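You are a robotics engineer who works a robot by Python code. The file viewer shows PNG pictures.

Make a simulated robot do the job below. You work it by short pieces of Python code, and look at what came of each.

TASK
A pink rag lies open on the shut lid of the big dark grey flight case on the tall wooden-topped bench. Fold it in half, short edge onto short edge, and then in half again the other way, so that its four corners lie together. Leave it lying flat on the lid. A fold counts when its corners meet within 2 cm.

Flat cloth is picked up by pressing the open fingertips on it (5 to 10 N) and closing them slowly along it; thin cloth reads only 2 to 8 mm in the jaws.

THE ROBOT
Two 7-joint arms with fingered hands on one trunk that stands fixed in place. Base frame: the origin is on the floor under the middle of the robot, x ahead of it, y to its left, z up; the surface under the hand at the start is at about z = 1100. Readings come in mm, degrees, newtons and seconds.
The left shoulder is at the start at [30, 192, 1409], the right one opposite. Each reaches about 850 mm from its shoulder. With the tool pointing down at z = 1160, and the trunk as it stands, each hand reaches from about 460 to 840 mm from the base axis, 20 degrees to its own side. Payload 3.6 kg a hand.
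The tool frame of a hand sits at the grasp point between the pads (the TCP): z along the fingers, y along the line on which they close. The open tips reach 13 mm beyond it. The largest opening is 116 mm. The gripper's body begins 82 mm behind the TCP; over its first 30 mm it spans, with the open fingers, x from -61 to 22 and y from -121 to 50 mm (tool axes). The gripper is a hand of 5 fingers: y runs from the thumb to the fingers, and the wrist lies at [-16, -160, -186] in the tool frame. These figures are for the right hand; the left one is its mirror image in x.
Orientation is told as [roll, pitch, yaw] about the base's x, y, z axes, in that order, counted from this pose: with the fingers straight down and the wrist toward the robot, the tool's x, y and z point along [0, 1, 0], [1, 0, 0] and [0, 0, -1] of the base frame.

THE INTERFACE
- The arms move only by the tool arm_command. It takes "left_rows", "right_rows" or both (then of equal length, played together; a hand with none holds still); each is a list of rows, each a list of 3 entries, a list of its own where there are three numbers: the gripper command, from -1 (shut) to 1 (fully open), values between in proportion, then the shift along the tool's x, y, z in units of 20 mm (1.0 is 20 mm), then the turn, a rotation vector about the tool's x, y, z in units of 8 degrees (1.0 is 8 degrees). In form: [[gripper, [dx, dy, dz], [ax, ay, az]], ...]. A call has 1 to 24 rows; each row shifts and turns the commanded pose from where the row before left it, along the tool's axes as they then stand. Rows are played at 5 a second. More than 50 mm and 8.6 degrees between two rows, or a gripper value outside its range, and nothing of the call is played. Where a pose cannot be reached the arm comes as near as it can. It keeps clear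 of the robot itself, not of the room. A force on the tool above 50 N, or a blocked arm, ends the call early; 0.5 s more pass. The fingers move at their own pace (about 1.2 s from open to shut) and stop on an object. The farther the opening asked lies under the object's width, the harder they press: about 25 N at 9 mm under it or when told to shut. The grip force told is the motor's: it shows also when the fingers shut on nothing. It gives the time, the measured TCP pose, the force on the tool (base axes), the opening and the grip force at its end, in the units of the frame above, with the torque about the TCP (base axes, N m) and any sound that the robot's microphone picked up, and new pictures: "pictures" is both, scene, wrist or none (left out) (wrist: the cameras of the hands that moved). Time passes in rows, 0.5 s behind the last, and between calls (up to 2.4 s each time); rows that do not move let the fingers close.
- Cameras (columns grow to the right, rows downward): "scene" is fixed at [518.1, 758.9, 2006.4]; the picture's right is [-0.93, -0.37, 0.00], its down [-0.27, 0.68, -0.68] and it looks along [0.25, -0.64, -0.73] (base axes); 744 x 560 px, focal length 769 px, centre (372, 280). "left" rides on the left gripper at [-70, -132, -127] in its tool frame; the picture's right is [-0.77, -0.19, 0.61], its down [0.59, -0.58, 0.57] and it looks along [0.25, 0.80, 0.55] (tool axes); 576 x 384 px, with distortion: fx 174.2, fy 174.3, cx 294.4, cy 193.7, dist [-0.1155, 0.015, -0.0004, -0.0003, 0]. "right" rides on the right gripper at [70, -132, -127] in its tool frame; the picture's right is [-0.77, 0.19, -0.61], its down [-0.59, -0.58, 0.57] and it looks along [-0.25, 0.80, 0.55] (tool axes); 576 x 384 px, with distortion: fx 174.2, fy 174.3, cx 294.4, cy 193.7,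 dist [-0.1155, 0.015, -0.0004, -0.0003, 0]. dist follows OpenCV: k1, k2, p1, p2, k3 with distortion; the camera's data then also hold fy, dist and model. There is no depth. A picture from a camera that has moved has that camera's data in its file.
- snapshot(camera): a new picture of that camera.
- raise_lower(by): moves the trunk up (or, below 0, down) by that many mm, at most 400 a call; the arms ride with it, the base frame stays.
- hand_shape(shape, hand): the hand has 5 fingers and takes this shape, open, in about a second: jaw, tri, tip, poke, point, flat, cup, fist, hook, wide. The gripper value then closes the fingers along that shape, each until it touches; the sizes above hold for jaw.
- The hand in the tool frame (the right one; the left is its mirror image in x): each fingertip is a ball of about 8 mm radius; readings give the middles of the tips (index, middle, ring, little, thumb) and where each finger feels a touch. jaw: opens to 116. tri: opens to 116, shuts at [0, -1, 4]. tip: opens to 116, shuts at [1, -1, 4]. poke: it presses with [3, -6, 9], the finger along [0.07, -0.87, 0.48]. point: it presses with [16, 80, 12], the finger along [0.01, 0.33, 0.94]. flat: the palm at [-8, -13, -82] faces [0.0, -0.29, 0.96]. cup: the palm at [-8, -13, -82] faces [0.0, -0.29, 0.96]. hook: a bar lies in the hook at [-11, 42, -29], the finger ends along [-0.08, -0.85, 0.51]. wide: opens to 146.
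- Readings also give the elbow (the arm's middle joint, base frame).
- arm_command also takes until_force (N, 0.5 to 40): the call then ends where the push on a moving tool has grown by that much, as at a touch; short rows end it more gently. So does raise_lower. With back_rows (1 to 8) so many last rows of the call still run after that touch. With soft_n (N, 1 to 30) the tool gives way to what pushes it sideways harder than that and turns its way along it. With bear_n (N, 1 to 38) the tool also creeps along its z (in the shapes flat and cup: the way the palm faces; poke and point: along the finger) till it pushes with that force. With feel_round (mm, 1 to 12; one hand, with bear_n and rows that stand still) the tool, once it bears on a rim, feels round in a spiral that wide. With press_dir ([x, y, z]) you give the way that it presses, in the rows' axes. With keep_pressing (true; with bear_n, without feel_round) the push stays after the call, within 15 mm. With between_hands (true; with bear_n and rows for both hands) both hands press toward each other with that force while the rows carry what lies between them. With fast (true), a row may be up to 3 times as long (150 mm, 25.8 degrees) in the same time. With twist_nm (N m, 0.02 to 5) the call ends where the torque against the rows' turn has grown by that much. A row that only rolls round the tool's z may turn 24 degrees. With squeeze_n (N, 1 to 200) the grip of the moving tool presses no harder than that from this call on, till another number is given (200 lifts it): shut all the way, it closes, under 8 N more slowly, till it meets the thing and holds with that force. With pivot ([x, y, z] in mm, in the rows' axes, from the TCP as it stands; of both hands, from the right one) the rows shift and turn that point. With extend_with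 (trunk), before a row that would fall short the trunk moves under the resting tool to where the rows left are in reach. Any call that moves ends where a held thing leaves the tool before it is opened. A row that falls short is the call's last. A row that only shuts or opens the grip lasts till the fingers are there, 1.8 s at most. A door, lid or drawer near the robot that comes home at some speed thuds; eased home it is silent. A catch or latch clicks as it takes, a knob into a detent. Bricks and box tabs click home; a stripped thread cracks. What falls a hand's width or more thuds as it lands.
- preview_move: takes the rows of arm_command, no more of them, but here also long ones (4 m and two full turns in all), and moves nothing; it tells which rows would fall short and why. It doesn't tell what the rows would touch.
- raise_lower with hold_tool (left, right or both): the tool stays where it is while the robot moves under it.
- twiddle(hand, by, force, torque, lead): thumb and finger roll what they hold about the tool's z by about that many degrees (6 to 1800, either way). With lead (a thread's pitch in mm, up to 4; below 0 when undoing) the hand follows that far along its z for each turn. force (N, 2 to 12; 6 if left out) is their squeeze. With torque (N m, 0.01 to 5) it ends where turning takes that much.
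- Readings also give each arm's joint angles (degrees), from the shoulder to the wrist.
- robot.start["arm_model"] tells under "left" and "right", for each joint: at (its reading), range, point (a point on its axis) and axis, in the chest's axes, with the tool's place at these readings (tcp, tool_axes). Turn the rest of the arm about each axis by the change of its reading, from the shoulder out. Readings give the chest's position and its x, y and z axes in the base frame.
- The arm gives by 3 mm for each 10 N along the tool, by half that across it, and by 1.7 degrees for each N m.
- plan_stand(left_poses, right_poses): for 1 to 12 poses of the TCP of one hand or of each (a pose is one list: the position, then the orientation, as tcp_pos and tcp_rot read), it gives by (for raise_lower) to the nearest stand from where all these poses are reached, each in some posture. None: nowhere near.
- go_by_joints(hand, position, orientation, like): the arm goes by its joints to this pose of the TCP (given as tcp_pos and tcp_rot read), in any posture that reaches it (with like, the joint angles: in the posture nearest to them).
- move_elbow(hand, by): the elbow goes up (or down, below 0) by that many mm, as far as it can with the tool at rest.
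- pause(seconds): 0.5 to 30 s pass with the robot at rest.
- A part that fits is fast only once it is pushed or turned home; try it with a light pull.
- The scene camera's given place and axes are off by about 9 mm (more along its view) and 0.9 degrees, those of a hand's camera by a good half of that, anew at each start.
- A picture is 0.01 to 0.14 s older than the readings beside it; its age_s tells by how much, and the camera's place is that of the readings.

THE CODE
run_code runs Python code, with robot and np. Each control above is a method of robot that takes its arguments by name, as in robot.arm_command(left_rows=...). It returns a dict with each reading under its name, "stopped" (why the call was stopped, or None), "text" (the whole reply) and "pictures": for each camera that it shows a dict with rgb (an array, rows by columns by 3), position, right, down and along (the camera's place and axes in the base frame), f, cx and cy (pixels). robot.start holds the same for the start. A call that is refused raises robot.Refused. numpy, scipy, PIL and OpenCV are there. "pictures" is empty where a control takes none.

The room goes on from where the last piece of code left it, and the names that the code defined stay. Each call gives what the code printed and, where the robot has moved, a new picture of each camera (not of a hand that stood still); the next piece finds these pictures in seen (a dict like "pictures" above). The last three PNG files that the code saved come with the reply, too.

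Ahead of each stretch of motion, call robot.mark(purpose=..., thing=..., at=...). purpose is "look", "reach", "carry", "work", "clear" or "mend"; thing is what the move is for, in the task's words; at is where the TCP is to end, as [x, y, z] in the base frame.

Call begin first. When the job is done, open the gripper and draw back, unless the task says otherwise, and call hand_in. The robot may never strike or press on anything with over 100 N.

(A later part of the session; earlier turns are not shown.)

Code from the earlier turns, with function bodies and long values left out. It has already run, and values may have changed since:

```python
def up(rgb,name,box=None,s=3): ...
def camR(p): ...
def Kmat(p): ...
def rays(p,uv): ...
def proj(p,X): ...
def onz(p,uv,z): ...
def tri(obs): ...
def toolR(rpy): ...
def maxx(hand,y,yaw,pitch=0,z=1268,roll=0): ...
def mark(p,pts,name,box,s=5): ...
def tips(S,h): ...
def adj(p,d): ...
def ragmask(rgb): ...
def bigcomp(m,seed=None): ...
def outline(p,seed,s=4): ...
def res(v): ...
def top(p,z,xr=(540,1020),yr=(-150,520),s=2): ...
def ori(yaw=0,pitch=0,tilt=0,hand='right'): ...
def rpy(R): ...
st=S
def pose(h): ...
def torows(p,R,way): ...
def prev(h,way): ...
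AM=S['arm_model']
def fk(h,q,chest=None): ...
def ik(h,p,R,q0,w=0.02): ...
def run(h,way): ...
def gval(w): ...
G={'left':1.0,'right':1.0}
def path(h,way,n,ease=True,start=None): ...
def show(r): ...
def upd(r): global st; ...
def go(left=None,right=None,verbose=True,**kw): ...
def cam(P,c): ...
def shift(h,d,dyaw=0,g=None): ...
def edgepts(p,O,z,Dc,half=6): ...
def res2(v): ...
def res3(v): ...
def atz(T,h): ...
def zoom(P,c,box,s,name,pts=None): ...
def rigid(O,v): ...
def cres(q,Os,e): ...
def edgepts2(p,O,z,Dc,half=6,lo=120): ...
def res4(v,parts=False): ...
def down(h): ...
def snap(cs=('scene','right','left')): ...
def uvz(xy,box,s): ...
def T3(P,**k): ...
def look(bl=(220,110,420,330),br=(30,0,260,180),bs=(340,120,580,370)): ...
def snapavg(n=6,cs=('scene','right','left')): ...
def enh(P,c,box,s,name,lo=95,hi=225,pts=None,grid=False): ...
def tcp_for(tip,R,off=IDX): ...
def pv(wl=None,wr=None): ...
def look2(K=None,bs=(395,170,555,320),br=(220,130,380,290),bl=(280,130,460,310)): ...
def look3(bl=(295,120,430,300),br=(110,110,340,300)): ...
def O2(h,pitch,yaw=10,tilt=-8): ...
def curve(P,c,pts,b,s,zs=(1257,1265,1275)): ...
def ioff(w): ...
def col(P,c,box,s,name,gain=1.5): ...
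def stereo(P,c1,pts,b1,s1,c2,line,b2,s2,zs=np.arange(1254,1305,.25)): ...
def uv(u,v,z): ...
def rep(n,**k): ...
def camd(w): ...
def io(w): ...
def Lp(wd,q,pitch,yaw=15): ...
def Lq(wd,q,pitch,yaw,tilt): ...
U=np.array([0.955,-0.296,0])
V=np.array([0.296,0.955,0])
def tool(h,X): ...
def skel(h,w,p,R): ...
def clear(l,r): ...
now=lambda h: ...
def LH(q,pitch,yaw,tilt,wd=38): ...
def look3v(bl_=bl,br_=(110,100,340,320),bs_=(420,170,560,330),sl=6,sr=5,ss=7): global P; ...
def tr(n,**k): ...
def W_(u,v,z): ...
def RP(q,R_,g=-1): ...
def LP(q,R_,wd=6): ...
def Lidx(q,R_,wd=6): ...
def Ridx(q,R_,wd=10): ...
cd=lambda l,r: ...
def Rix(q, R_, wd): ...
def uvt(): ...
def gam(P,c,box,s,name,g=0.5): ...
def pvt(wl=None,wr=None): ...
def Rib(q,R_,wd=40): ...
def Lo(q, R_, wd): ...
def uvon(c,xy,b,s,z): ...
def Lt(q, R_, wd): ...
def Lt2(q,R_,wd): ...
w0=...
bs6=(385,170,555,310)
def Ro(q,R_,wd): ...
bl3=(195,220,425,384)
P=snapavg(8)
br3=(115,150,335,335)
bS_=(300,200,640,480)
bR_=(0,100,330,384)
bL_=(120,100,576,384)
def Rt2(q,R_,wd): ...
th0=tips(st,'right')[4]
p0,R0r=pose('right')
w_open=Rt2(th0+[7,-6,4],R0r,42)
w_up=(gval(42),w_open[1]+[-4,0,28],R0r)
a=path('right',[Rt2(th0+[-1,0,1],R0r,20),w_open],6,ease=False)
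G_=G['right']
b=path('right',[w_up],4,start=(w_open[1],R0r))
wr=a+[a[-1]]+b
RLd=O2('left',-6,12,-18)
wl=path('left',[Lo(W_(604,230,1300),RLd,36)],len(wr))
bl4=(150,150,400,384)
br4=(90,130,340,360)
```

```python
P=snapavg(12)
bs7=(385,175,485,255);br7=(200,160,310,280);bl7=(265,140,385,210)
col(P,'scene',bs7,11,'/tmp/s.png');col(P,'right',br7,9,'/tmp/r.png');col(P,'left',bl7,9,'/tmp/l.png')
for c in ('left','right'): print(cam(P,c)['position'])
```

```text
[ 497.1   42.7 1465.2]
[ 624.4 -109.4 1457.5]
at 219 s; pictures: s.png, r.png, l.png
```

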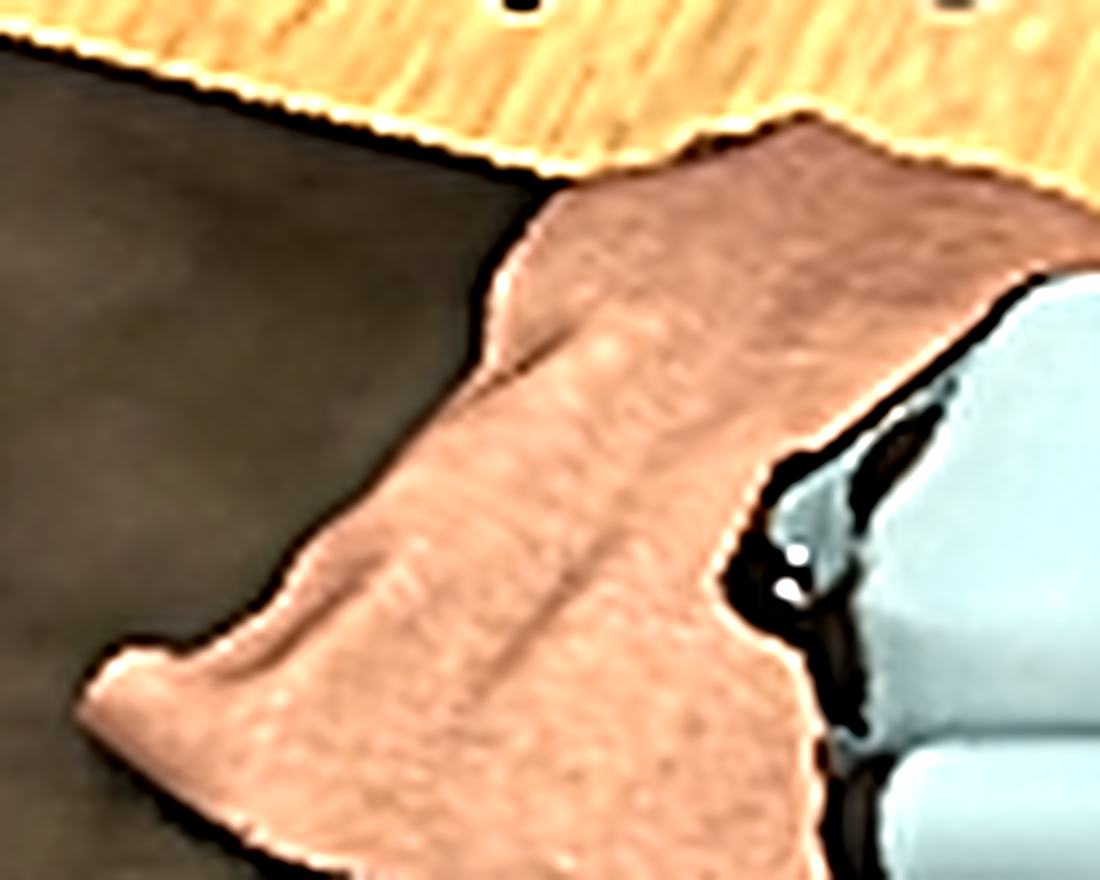

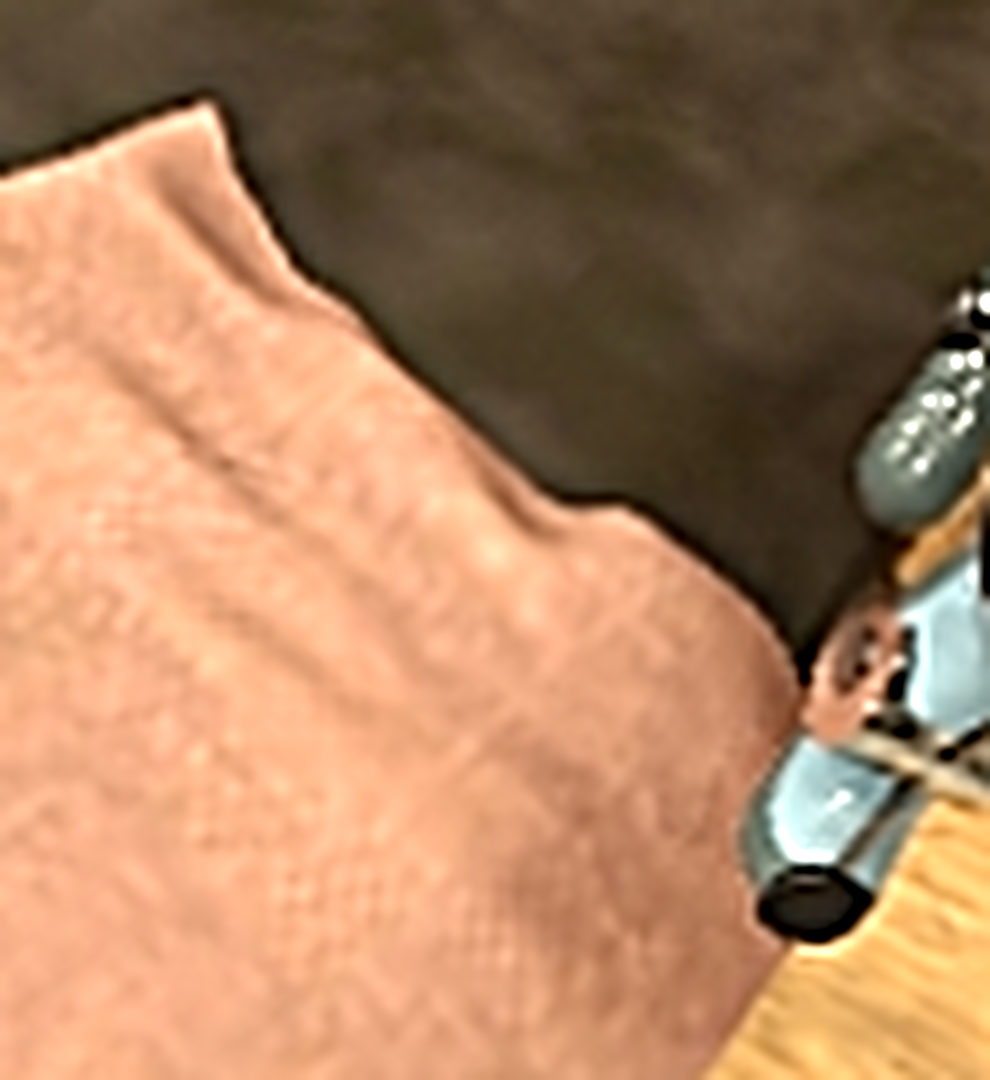

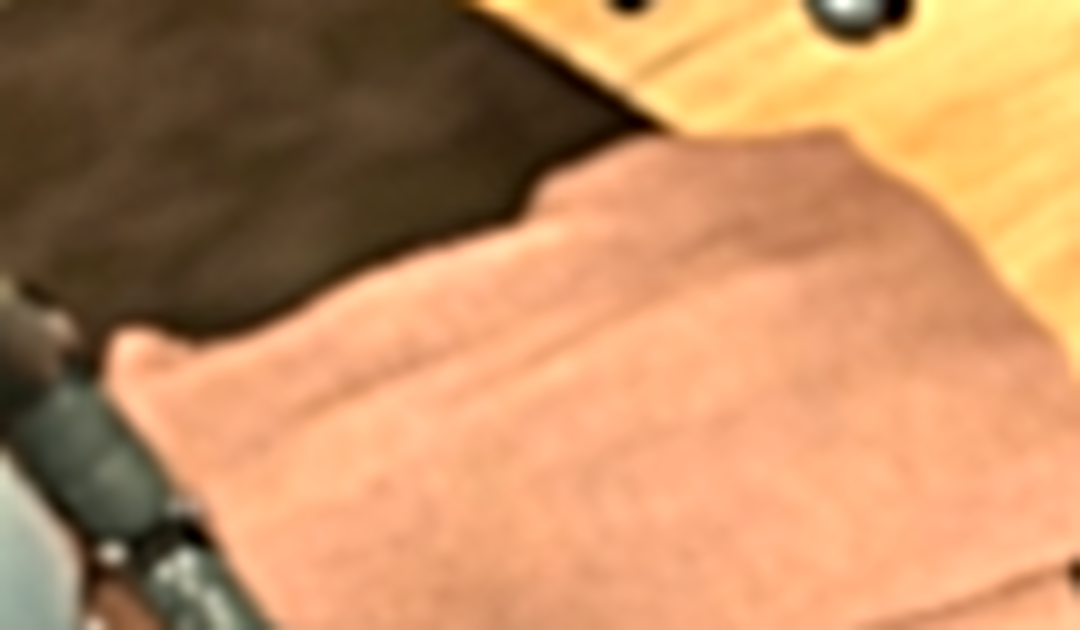

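```python
tr('far corner',scene=((805,112),bs7,11),left=((838,130),bl7,9))
tr('bump',scene=((492,290),bs7,11),left=((545,178),bl7,9),right=((625,505),br7,9))
tr('notch',scene=((475,375),bs7,11),left=((522,215),bl7,9),right=((555,497),br7,9))
tr('bump2',scene=((560,190),bs7,11),left=((650,135),bl7,9),right=((770,630),br7,9))
tr('crease corner',scene=((105,665),bs7,11),left=((128,328),bl7,9),right=((210,100),br7,9))
stereo(P,'left',[(300,305),(380,265),(460,232)],bl7,9,'right',[(295,265),(360,320),(450,410),(555,497)],br7,9)
stereo(P,'left',[(930,195),(990,275),(1060,340)],bl7,9,'scene',[(805,112),(900,155),(1020,178),(1100,205)],bs7,11)
```

```text
far corner [ 722.7 -125.9 1257.3] 0.0 u,v 727.4 93.7
bump [ 750.6  -70.1 1261.7] 0.8 u,v 737.6 155.3
notch [ 748.9  -60.5 1256.4] 1.7 u,v 733.1 163.9
bump2 [ 749.3  -97.3 1257.8] 0.7 u,v 744.4 128.9
crease corner [ 771.2   24.1 1266.9] 1.2 u,v 729.3 251.3
(300, 305) [ 755.5  -12.1 1261.5] 0.02
(380, 265) [ 750.   -30.  1264.5] 0.04
(460, 232) [ 746.3  -47.6 1264.5] 0.06
(930, 195) [ 695.5 -126.1 1254.8] 0.03
(990, 275) [ 670.7 -118.5 1254. ] 5.98
(1060, 340) [ 649.6 -115.1 1254. ] 19.21
at 219 s; pictures: none, as the robot has not moved
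```

```python
RRp=ori(10,10,-18)
wr=path('right',[Ro(W_(620,135,1296),ori(10,6,-18),45),Ro(W_(594,134,1282),RRp,45),Ro(W_(593,134,1270),RRp,45)],12)
wl=path('left',[Lo(W_(603,228,1279),RLd,36)],12)
print([clear(l,r) for l,r in zip(wl,wr)][::3],[cd(l,r) for l,r in zip(wl,wr)][::3],clear(wl[-1],wr[-1]),cd(wl[-1],wr[-1]))
for w in wr[::2]: print((w[1]+w[2]@[0.8,-(45/2+8),3.6]).round())
if pv(wl,wr) and min(cd(l,r) for l,r in zip(wl,wr))>65:
    robot.mark(purpose='mend',thing='pink rag: pin the bottom layer to square the first fold',at=wr[-1][1].round().tolist())
    r=go(left=wl,right=wr,verbose=False);uvt()
    bl5=(270,140,420,260);br5=(170,130,320,290)
    look3v(bl5,br5,bs6,7,7,6)
```

```text
[(129, 1, 3), (91, 8, 8), (63, 8, 8), (73, 0, 1)] [185, 141, 113, 127] (70, 0, 1) 137
[ 692. -110. 1304.]
[ 665.  -98. 1302.]
[ 632.  -85. 1299.]
[ 598.  -73. 1295.]
[ 567.  -63. 1289.]
[ 548.  -58. 1270.]
['every row is in reach']
stopped None; time_s 221.6; left_tcp_pos [619.9, 45.6, 1282.6]; left_tcp_rot [-18.3, 6.0, -12.3]; left_wrist_force [-0.3, 0.4, 1.3]; left_gripper_width 35.6; left_grasp_force 0.1; right_tcp_pos [578.6, -54.6, 1267.5]; right_tcp_rot [17.9, -9.9, 10.2]; right_wrist_force [-0.3, -0.3, 0.1]; right_gripper_width 44.5; right_grasp_force 0.1; 
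left [[603.2, 227.7, 1275.1], [551.2, 222.7, 1281.6]]
right [[594.4, 134.1, 1268.5], [541.4, 107.4, 1257.5]]
at 222 s; pictures: scene, right, left, l.png, r.png, s.png
```

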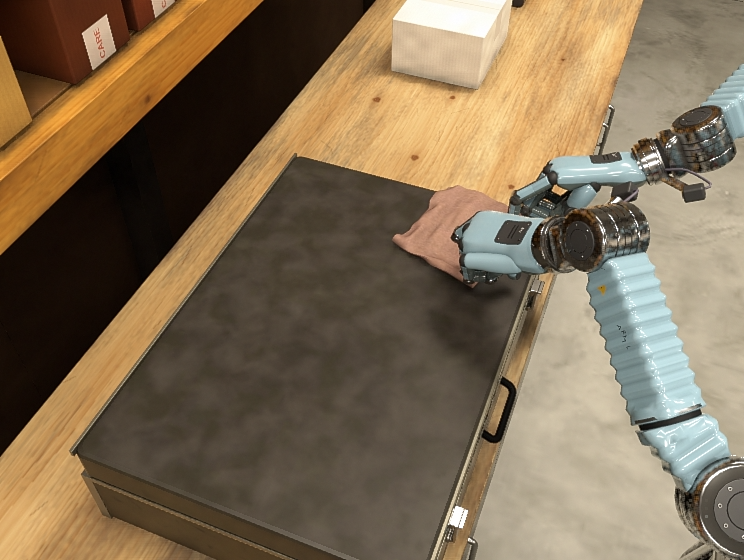

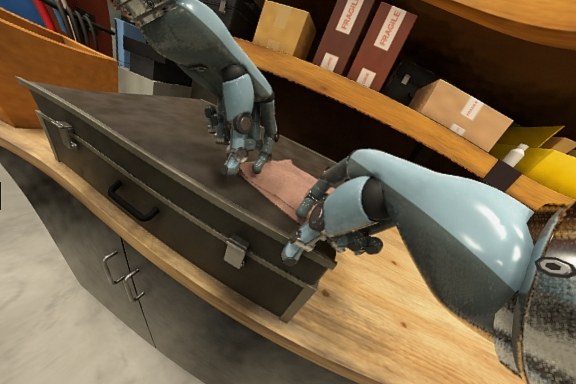

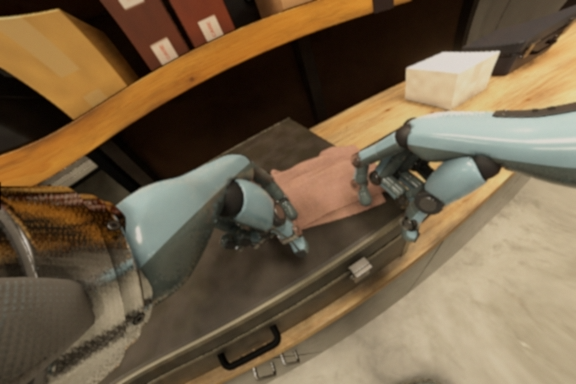

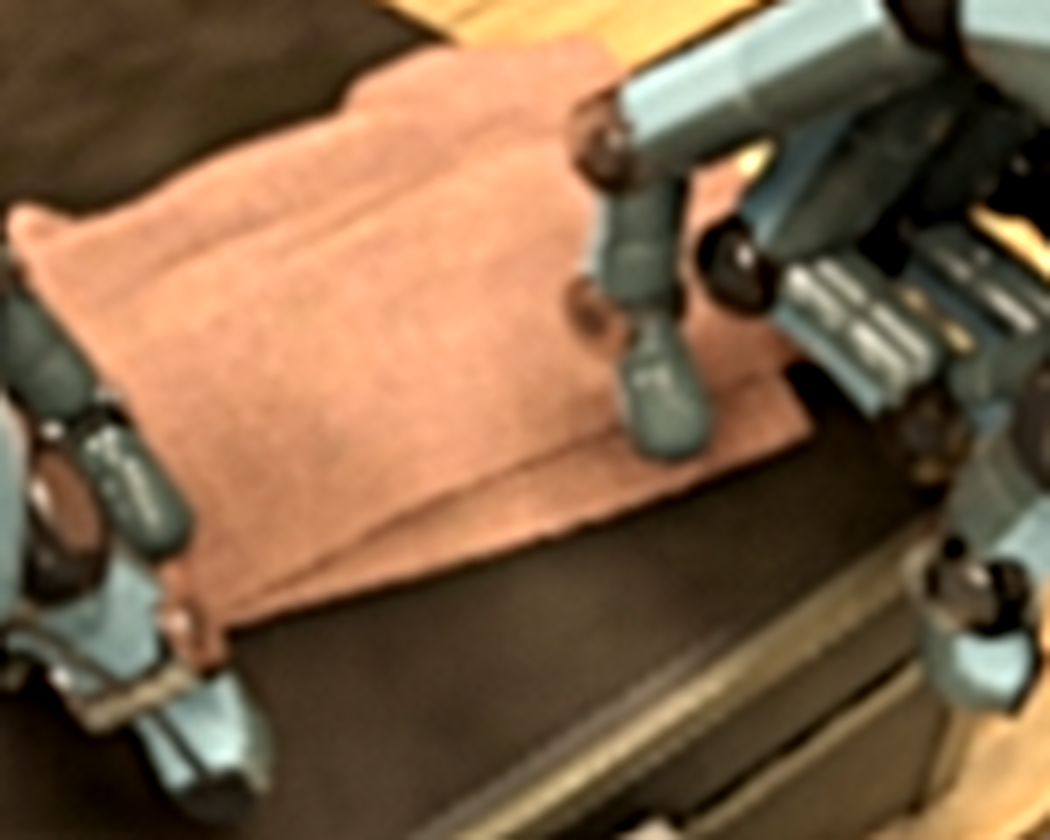

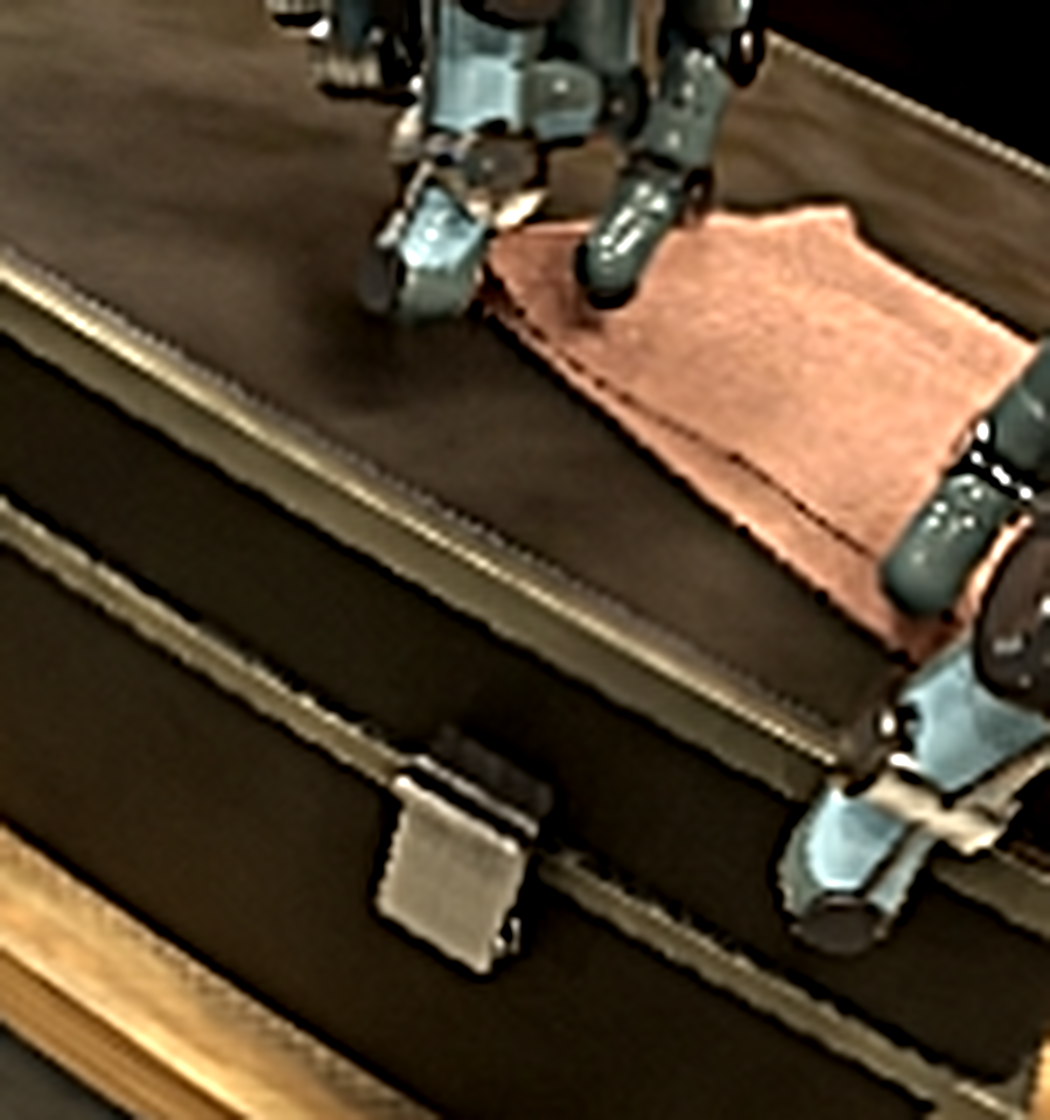

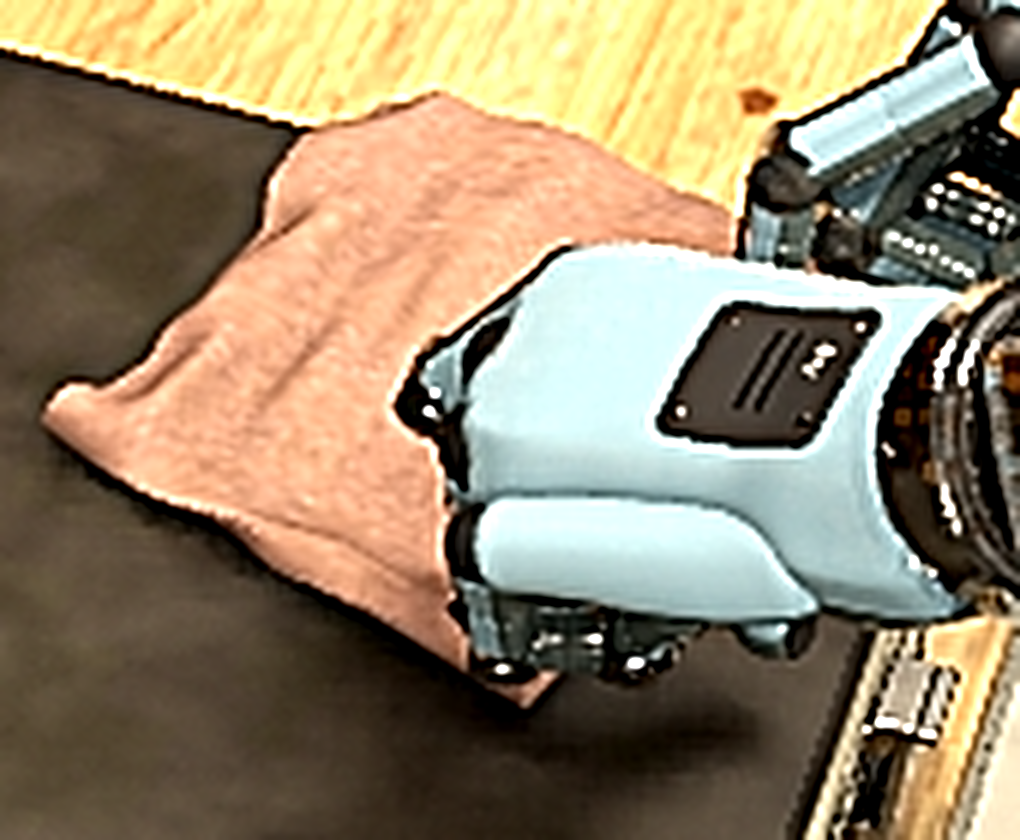

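```python
robot.mark(purpose='mend',thing='pink rag: pin the bottom layer and draw the top layer toward the crease',at=[628,69,1272])
p,R=pose('right')
w=(G['right'],p-1.2*np.r_[U,0]+[0,0,-1.5],R)
r=go(right=[w]*5,verbose=False,bear_n=7,press_dir=down('right'),keep_pressing=True);uvt()
p,R=pose('left');d=np.r_[V,0]*1.0+np.r_[U,0]*0.05
w0=(G['left'],p+[0,0,-5],R)
wl=[w0]*4+[(G['left'],w0[1]+d*s,R) for s in (3,8,13,18,22,24)]
r=go(left=wl,verbose=False,bear_n=2,press_dir=down('left'));uvt()
look3v(bl5,br5,bs6,7,7,6)
```

```text
Traceback (most recent call last):
  File "code193", line 3, in <module>
    w=(G['right'],p-1.2*np.r_[U,0]+[0,0,-1.5],R)
                  ~^~~~~~~~~~~~~~~
ValueError: operands could not be broadcast together with shapes (3,) (4,)
at 222 s; pictures: none, as the robot has not moved
```

```python
print(U,V)
robot.mark(purpose='mend',thing='pink rag: pin the bottom layer and draw the top layer toward the crease',at=[628,69,1272])
p,R=pose('right')
w=(G['right'],p-1.2*U+[0,0,-1.5],R)
r=go(right=[w]*5,verbose=False,bear_n=7,press_dir=down('right'),keep_pressing=True);uvt()
p,R=pose('left');d=V*1.0+U*0.05
w0=(G['left'],p+[0,0,-5],R)
wl=[w0]*4+[(G['left'],w0[1]+d*s,R) for s in (3,8,13,18,22,24)]
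r=go(left=wl,verbose=False,bear_n=2,press_dir=down('left'));uvt()
look3v(bl5,br5,bs6,7,7,6)
```

```text
[ 1.  -0.3  0. ] [0.3 1.  0. ]
stopped None; time_s 222.8; left_tcp_pos [618.2, 43.0, 1282.7]; left_tcp_rot [-18.3, 6.0, -12.3]; left_wrist_force [0.1, -0.8, 0.1]; left_gripper_width 35.6; left_grasp_force 0.0; right_tcp_pos [577.6, -54.6, 1263.5]; right_tcp_rot [18.0, -10.4, 10.2]; right_wrist_force [-1.1, -0.4, 6.2]; right_gripper_width 44.8; right_grasp_force 0.0; 
left [[602.3, 224.7, 1275.2], [550.4, 219.7, 1281.7]]
right [[593.4, 133.8, 1264.7], [540.5, 107.1, 1253.2]]
stopped None; time_s 225.3; left_tcp_pos [627.4, 65.7, 1272.2]; left_tcp_rot [-18.4, 5.9, -12.4]; left_wrist_force [0.4, -0.6, 1.6]; left_gripper_width 35.4; left_grasp_force 0.0; right_tcp_pos [577.3, -54.7, 1264.0]; right_tcp_rot [18.0, -10.5, 10.2]; right_wrist_force [-0.7, 0.6, 8.2]; right_gripper_width 45.2; right_grasp_force 0.1; 
left [[604.1, 249.1, 1266.2], [552.4, 244.1, 1271.2]]
right [[593.5, 133.8, 1264.8], [540.2, 106.9, 1253.7]]
at 225 s; pictures: scene, right, left, l.png, r.png, s.png
```

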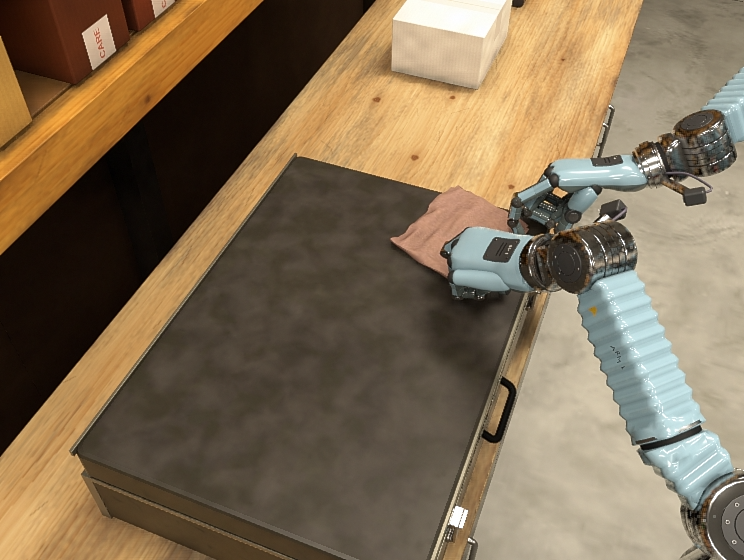

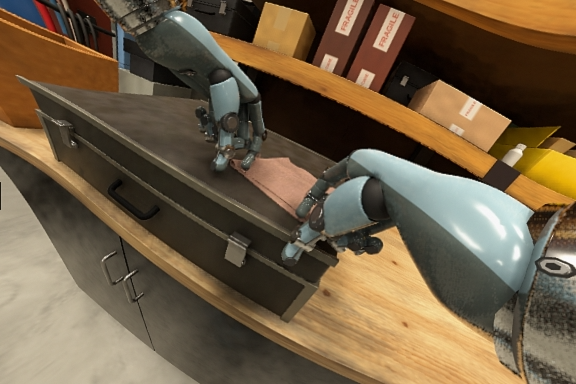

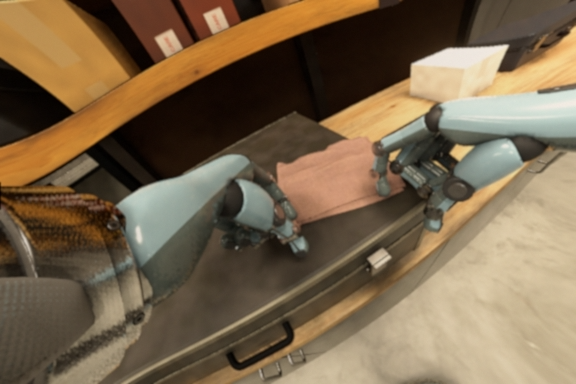

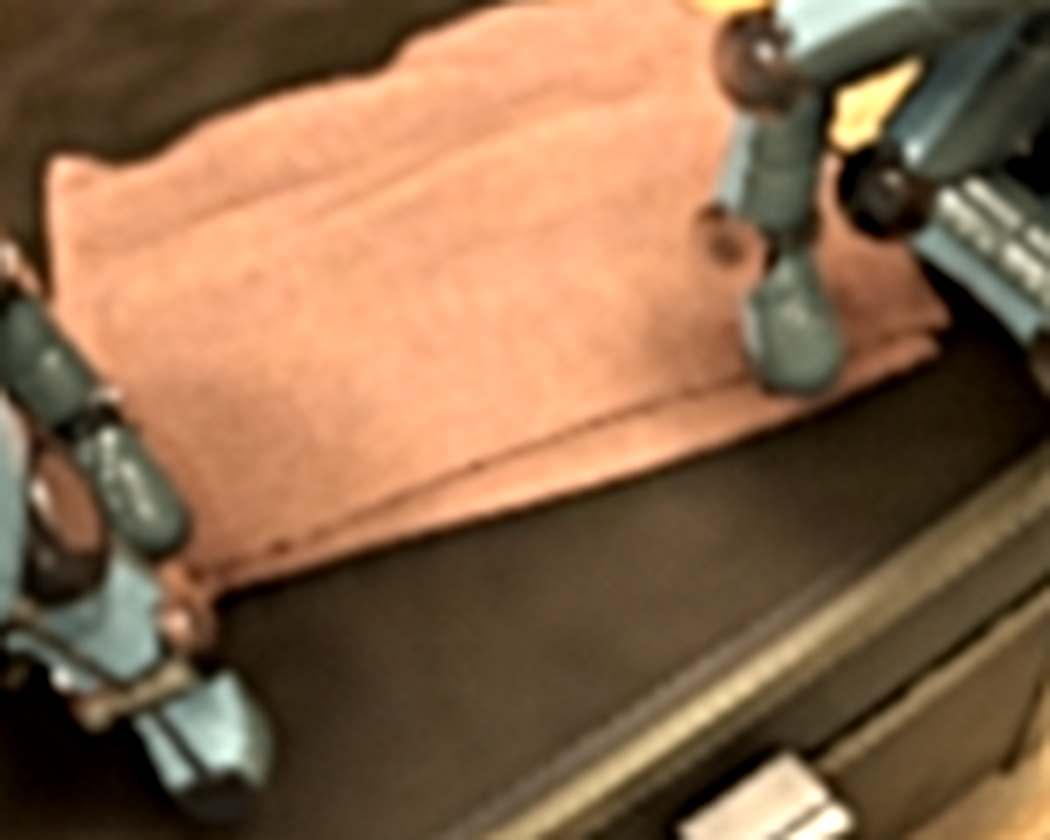

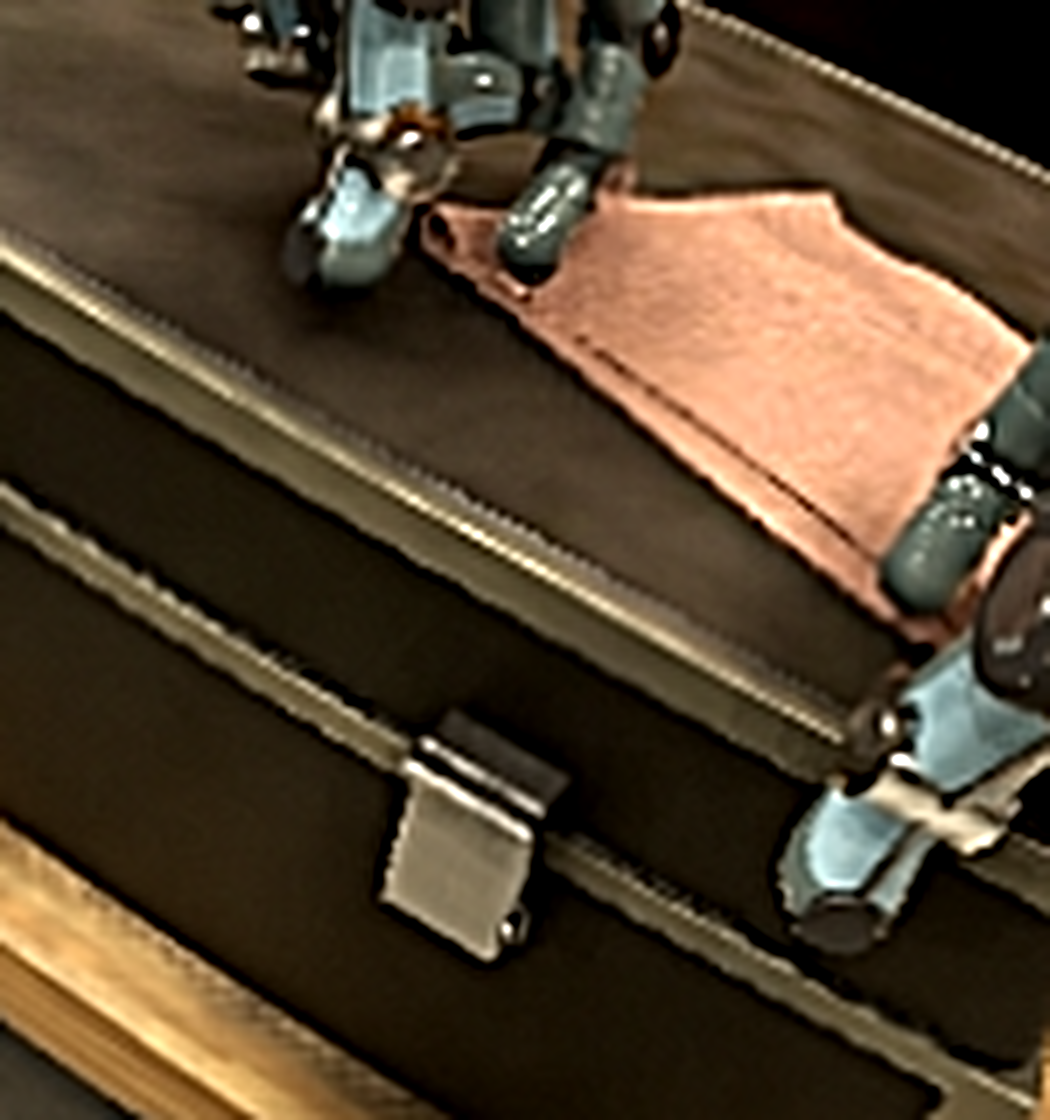

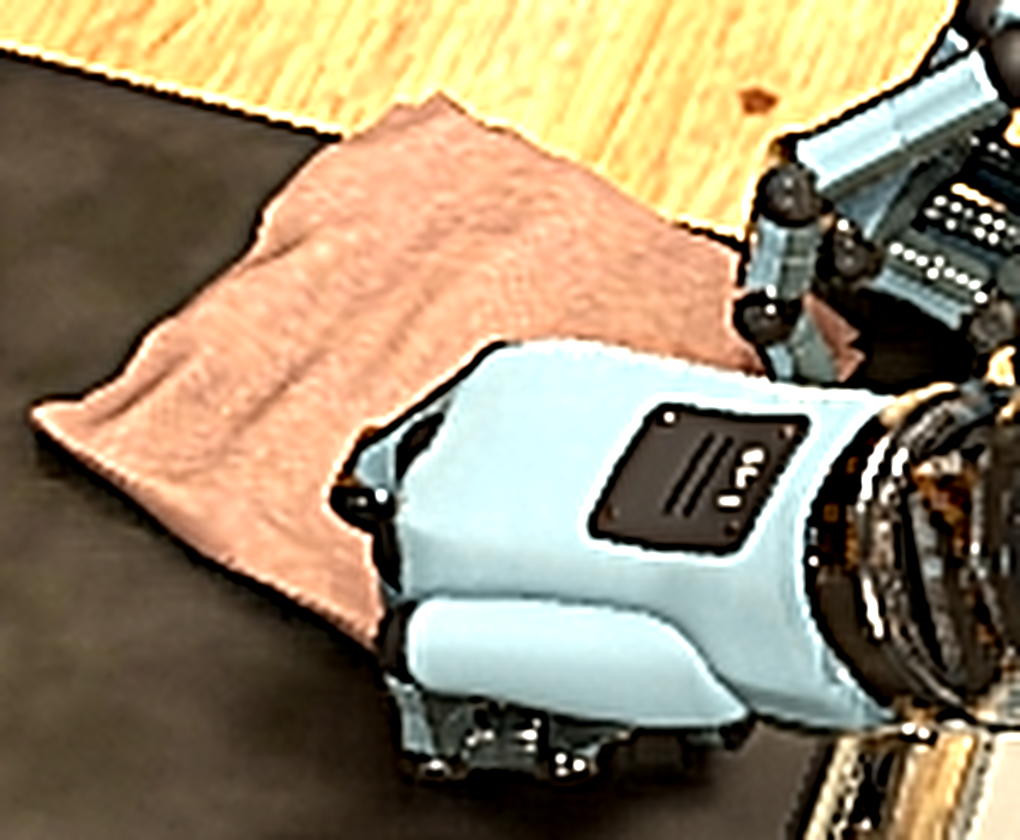

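```python
P=snapavg(12)
bs8=(430,175,540,245);bl8=(330,125,420,205)
col(P,'scene',bs8,10,'/tmp/s.png');col(P,'left',bl8,11,'/tmp/l.png')
print('outer near',uvon('left',(940,350),bl5,7,1258),'inner near',uvon('left',(948,323),bl5,7,1260.5))
print([uvon('left',xy,bl5,7,1258) for xy in [(940,350),(800,408),(650,462),(500,515),(350,560),(220,600)]])
print([uvon('left',xy,bl5,7,1260.5) for xy in [(948,323),(860,348),(740,378),(600,420),(475,465),(380,505),(280,548)]])
tr('crease near',right=((425,215),br5,7),left=((150,590),bl5,7))
tr('crease far',right=((830,192),br5,7),left=((55,155),bl5,7),scene=((30,410),bs6,6))
```

```text
outer near (591.2, 108.4) inner near (594.3, 105.4)
[(591.2, 108.4), (589.3, 135.4), (588.6, 162.9), (588.0, 190.1), (588.7, 217.1), (589.0, 241.2)]
[(594.3, 105.4), (595.4, 121.2), (597.7, 142.3), (598.8, 167.6), (598.1, 191.0), (596.2, 209.1), (594.0, 228.2)]
crease near [ 626.1   68.3 1274.8] 4.0 u,v 577.7 250.6
crease far [ 775.3   32.3 1266.2] 0.8 u,v 730.9 260.3
at 225 s; pictures: s.png, l.png
```

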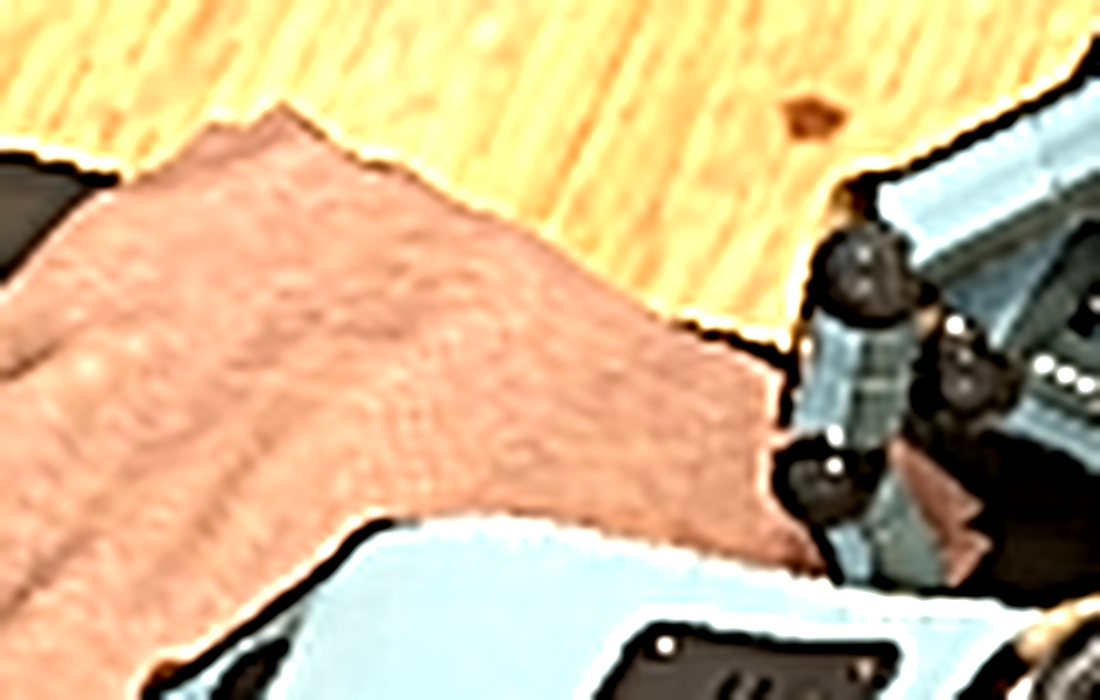

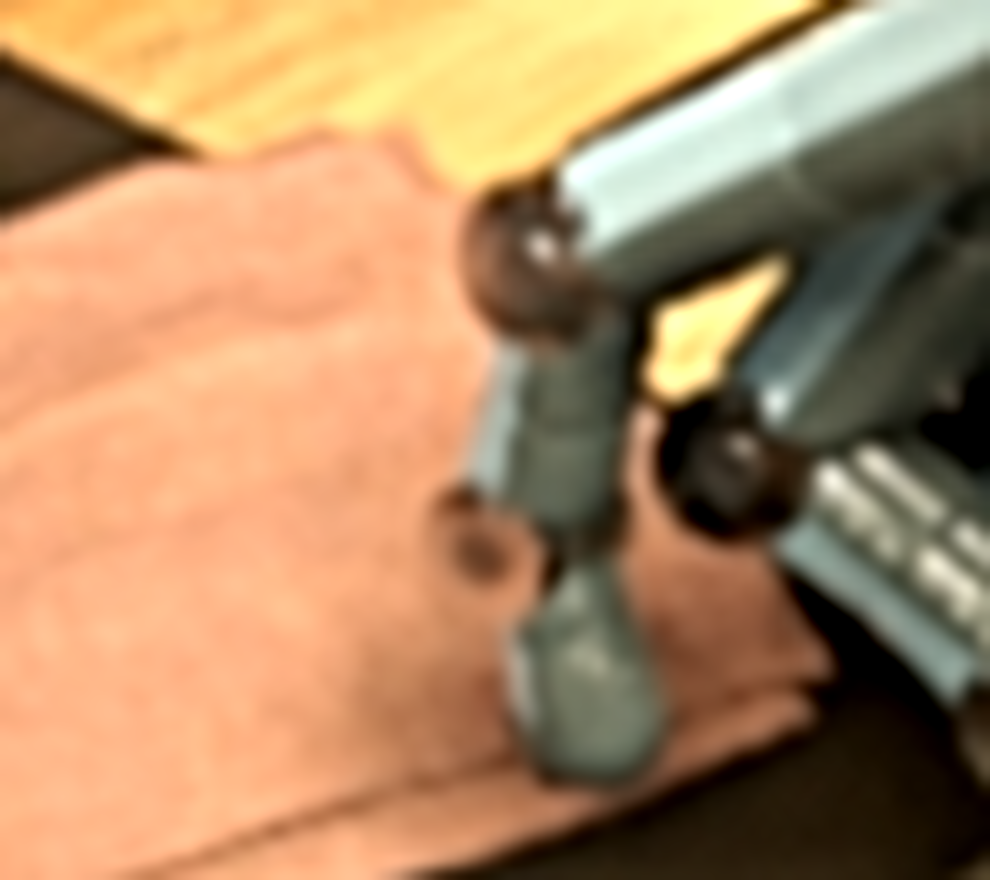

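```python
tr('far A',scene=((282,100),bs8,10),left=((408,132),bl8,11))
tr('far B',scene=((212,122),bs8,10),left=((318,128),bl8,11))
tr('near inner',scene=((985,507),bs8,10),left=((835,670),bl8,11))
tr('near outer',scene=((992,548),bs8,10),left=((818,712),bl8,11))
print(st['left_joint angles'],st['right_joint angles'],st['left_elbow'],st['right_elbow'])
# test whole motion by IK model
def chk(h,ways):
    q=np.array(st[h+'_joint angles'],float)
    for i,w in enumerate(ways):
        q,e=ik(h,w[1],w[2],q)
        if i%3==0 or e>2 or i==len(ways)-1: print(i,q.round(),round(e,1))
wr=path('right',[RP([555,-30,1255],ori(8,42,-10),gval(50)),RP([575,-30,1320],ori(8,20,-12)),RP([620,-30,1335],ori(8,-5,-12)),RP([665,-30,1274],ori(8,-20,-15))],24)
wl=path('left',[RP([555,110,1255],O2('left',42,8,-10),gval(50)),RP([575,110,1320],O2('left',20,8,-12)),RP([620,110,1335],O2('left',-5,8,-12)),RP([665,110,1274],O2('left',-20,8,-15))],24)
chk('right',wr);chk('left',wl);pvt(wl,wr)
print([cd(l,r) for l,r in zip(wl,wr)])
```

```text
far A [ 722.8 -126.3 1256.6] 0.3 u,v 727.7 93.3
far B [ 730.5 -114.3 1259.8] 0.1 u,v 731.5 107.0
near inner [ 599.7  -77.2 1257.8] 0.6 u,v 595.6 103.8
near outer [ 597.2  -72.  1255.8] 1.1 u,v 591.7 108.0
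[59.9, 41.1, -29.9, 89.6, 56.8, -75.0, 40.5] [80.3, 67.0, -80.0, 117.0, -146.4, 43.5, -85.8] [302.3, 334.0, 1329.8] [258.7, -405.9, 1457.6]
0 [  79.   67.  -79.  119. -151.   46.  -83.] 0.0
3 [  47.   52.  -44.  124. -164.   61. -105.] 0.2
4 [  31.   31.  -22.  124. -164.   65. -136.] 8.3
5 [  20.    3.   -4.  124. -164.   64. -172.] 14.8
6 [  17.    4.   -6.  125. -164.   58. -172.] 18.2
7 [  15.    6.   -8.  124. -164.   50. -172.] 21.8
8 [  13.    8.  -10.  123. -164.   43. -172.] 25.4
9 [  16.    6.   -7.  125. -164.   53. -172.] 23.8
10 [  22.    4.   -4.  125. -164.   64. -172.] 22.5
11 [  54.   52.  -46.  126. -164.   68. -105.] 8.7
12 [  58.   51.  -45.  124. -158.   71. -106.] 0.0
15 [  69.   49.  -44.  110. -135.   75. -115.] 0.0
18 [  77.   43.  -44.   90. -121.   79. -126.] 0.0
21 [  80.   36.  -45.   70. -115.   80. -136.] 0.0
23 [  81.   31.  -45.   57. -113.   79. -143.] 0.0
0 [ 57.  42. -29.  94.  55. -74.  42.] 0.0
3 [ 46.  47. -27. 111.  43. -68.  49.] 0.0
6 [ 32.  48. -24. 124.  24. -60.  53.] 0.0
9 [ 18.  41. -22. 128.  -0. -46.  54.] 0.0
12 [ 29.  46. -20. 129.  16. -60.  52.] 0.0
15 [ 48.  48. -20. 116.  41. -77.  48.] 0.0
18 [ 63.  44. -23.  96.  53. -86.  41.] 0.0
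21 [ 70.  38. -26.  74.  57. -88.  33.] 0.0
23 [ 73.  34. -28.  59.  58. -86.  27.] 0.0
right hand would fall short: row 5, 6, 7, 8, 9, 21, 22, 23, 24 (row 5: joint 5 at its end (1 is at the shoulder); short by 5.0 mm and 4.0 degrees; another posture of the arm reaches the last pose; with extend_with the robot looks for a place from which the rows are in reach)
left fingertips at the last pose, as now bent (base frame): [[689.0, 109.0, 1264.0], [663.0, 134.0, 1319.0], [661.0, 151.0, 1326.0], [663.0, 165.0, 1332.0], [640.0, 115.0, 1282.0]]
right fingertips at the last pose, as now bent (base frame): [[692.0, -26.0, 1258.0], [663.0, -51.0, 1314.0], [662.0, -69.0, 1322.0], [663.0, -83.0, 1328.0], [635.0, -33.0, 1279.0]]
[152, 147, 142, 136, 130, 125, 120, 115, 111, 105, 118, 121, 118, 112, 108, 105, 101, 97, 94, 93, 93, 93, 94, 94]
at 225 s; pictures: scene
```

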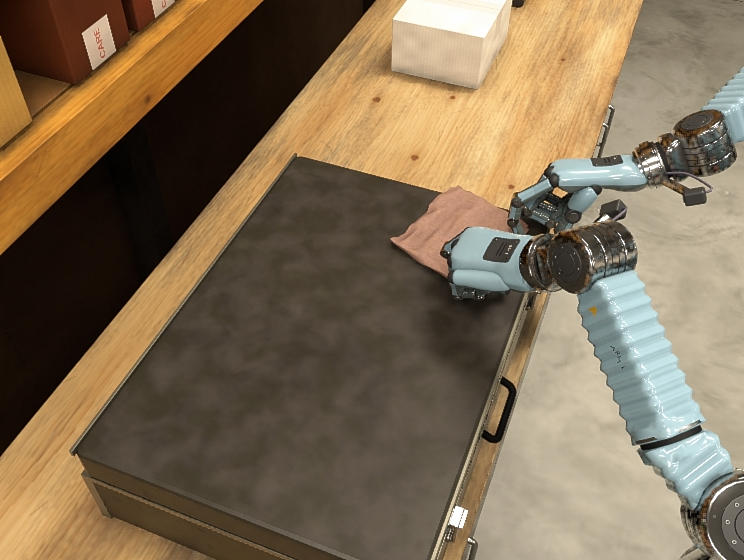

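```python
import re
def pv1(h,w):
    t=robot.preview_move(**{h+'_rows':torows(*pose(h),w)})['text'].split('\n')[0];return t[:110]
for yaw,tl in [(8,-10),(25,-10),(40,-10),(-10,-10),(8,-30),(8,10),(25,10),(25,-30),(-10,10)]:
    wr=path('right',[RP([550,-30,1255],ori(yaw,52,tl),gval(30)),RP([575,-30,1320],ori(yaw*.8,20,-12)),RP([620,-30,1335],ori(10,-5,-15)),RP([660,-30,1274],ori(10,-18,-20))],24)
    print(yaw,tl,pv1('right',wr))
```

```text
8 -10 right hand would fall short: row 5, 6, 7, 8, 9, 21, 22, 23, 24 (row 5: joint 5 at its end (1 is at the shoulde
25 -10 every row is in reach
40 -10 every row is in reach
-10 -10 right hand would fall short: row 4, 5, 6, 7, 8, 9, 10, 19, 20, 21, 22, 23, 24 (row 4: joint 5 at its end (1 is
8 -30 right hand would fall short: row 13, 14, 15 (row 13: joint 5, 7 at its end (1 is at the shoulder); short by 12
8 10 right hand would fall short: row 4, 5, 6, 7, 8, 9, 10, 20, 21, 22, 23, 24 (row 4: joint 5 at its end (1 is at 
25 10 right hand would fall short: row 5, 6, 7, 8, 9, 21, 22, 23, 24 (row 5: joint 5 at its end (1 is at the shoulde
25 -30 every row is in reach
-10 10 right hand would fall short: row 4, 5, 6, 7, 8, 9, 10, 19, 20, 21, 22, 23, 24 (row 4: joint 5 at its end (1 is
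at 225 s; pictures: scene
```

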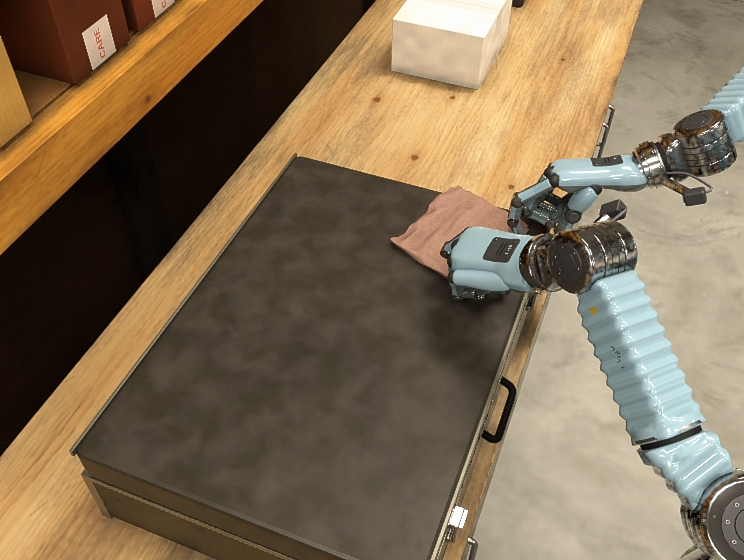

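```python
print(st['left_fingertips'],st['right_fingertips'])
iL=np.array(st['left_fingertips'][0]);iR=np.array(st['right_fingertips'][0])
def LI(q,R_): return (G['left'],np.array(q,float)-R_@iL,R_)
def RI(q,R_): return (G['right'],np.array(q,float)-R_@iR,R_)
RRd=ori(2,-4,-18);RLd2=O2('left',-5,12,-18)
wr=path('right',[RI(W_(594,133,1277),ori(9,8,-18)),RI(W_(618,124,1281),ori(4,-1,-18)),RI(W_(630,120,1272),RRd)],7)
wl=path('left',[LI(W_(605,249,1276),RLd),LI(W_(620,250,1279),RLd2),LI(W_(627,250,1272),RLd2)],7)
for w in wr: print((w[1]+w[2]@np.array(st['right_fingertips'][4])).round())
print([cd(l,r) for l,r in zip(wl,wr)])
if pv(wl,wr):
    robot.mark(purpose='reach',thing='pink rag: fingertips on it to slide it to the front edge',at=wr[-1][1].round().tolist())
    r=go(left=wl,right=wr,verbose=False);uvt()
    look3v(bl5,br5,bs6,7,7,6)
```

```text
[[-0.2, 24.8, 3.7], [10.2, -21.5, -41.6], [25.3, -26.6, -50.8], [37.4, -29.7, -60.1], [-0.7, -27.3, 4.3]] [[0.0, 29.7, 4.9], [-10.3, -20.3, -40.4], [-25.0, -26.7, -50.5], [-37.0, -29.3, -60.1], [0.6, -31.0, 5.2]]
[ 547.  -58. 1264.]
[ 547.  -58. 1271.]
[ 551.  -60. 1276.]
[ 558.  -64. 1280.]
[ 565.  -68. 1282.]
[ 572.  -71. 1280.]
[ 577.  -73. 1276.]
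[150, 143, 135, 129, 123, 119, 117]
['every row is in reach']
stopped None; time_s 227.5; left_tcp_pos [647.3, 61.4, 1275.0]; left_tcp_rot [-17.8, 5.2, -11.6]; left_wrist_force [-1.3, 0.6, -0.3]; left_gripper_width 35.8; left_grasp_force 0.0; right_tcp_pos [607.0, -73.7, 1273.3]; right_tcp_rot [17.9, 4.5, 1.9]; right_wrist_force [0.1, -0.1, 0.0]; right_gripper_width 44.7; right_grasp_force 0.1; 
left [[625.0, 252.4, 1269.0], [572.8, 245.6, 1273.6]]
right [[629.9, 120.0, 1266.7], [571.2, 101.1, 1271.0]]
at 227 s; pictures: scene, right, left, l.png, r.png, s.png
```

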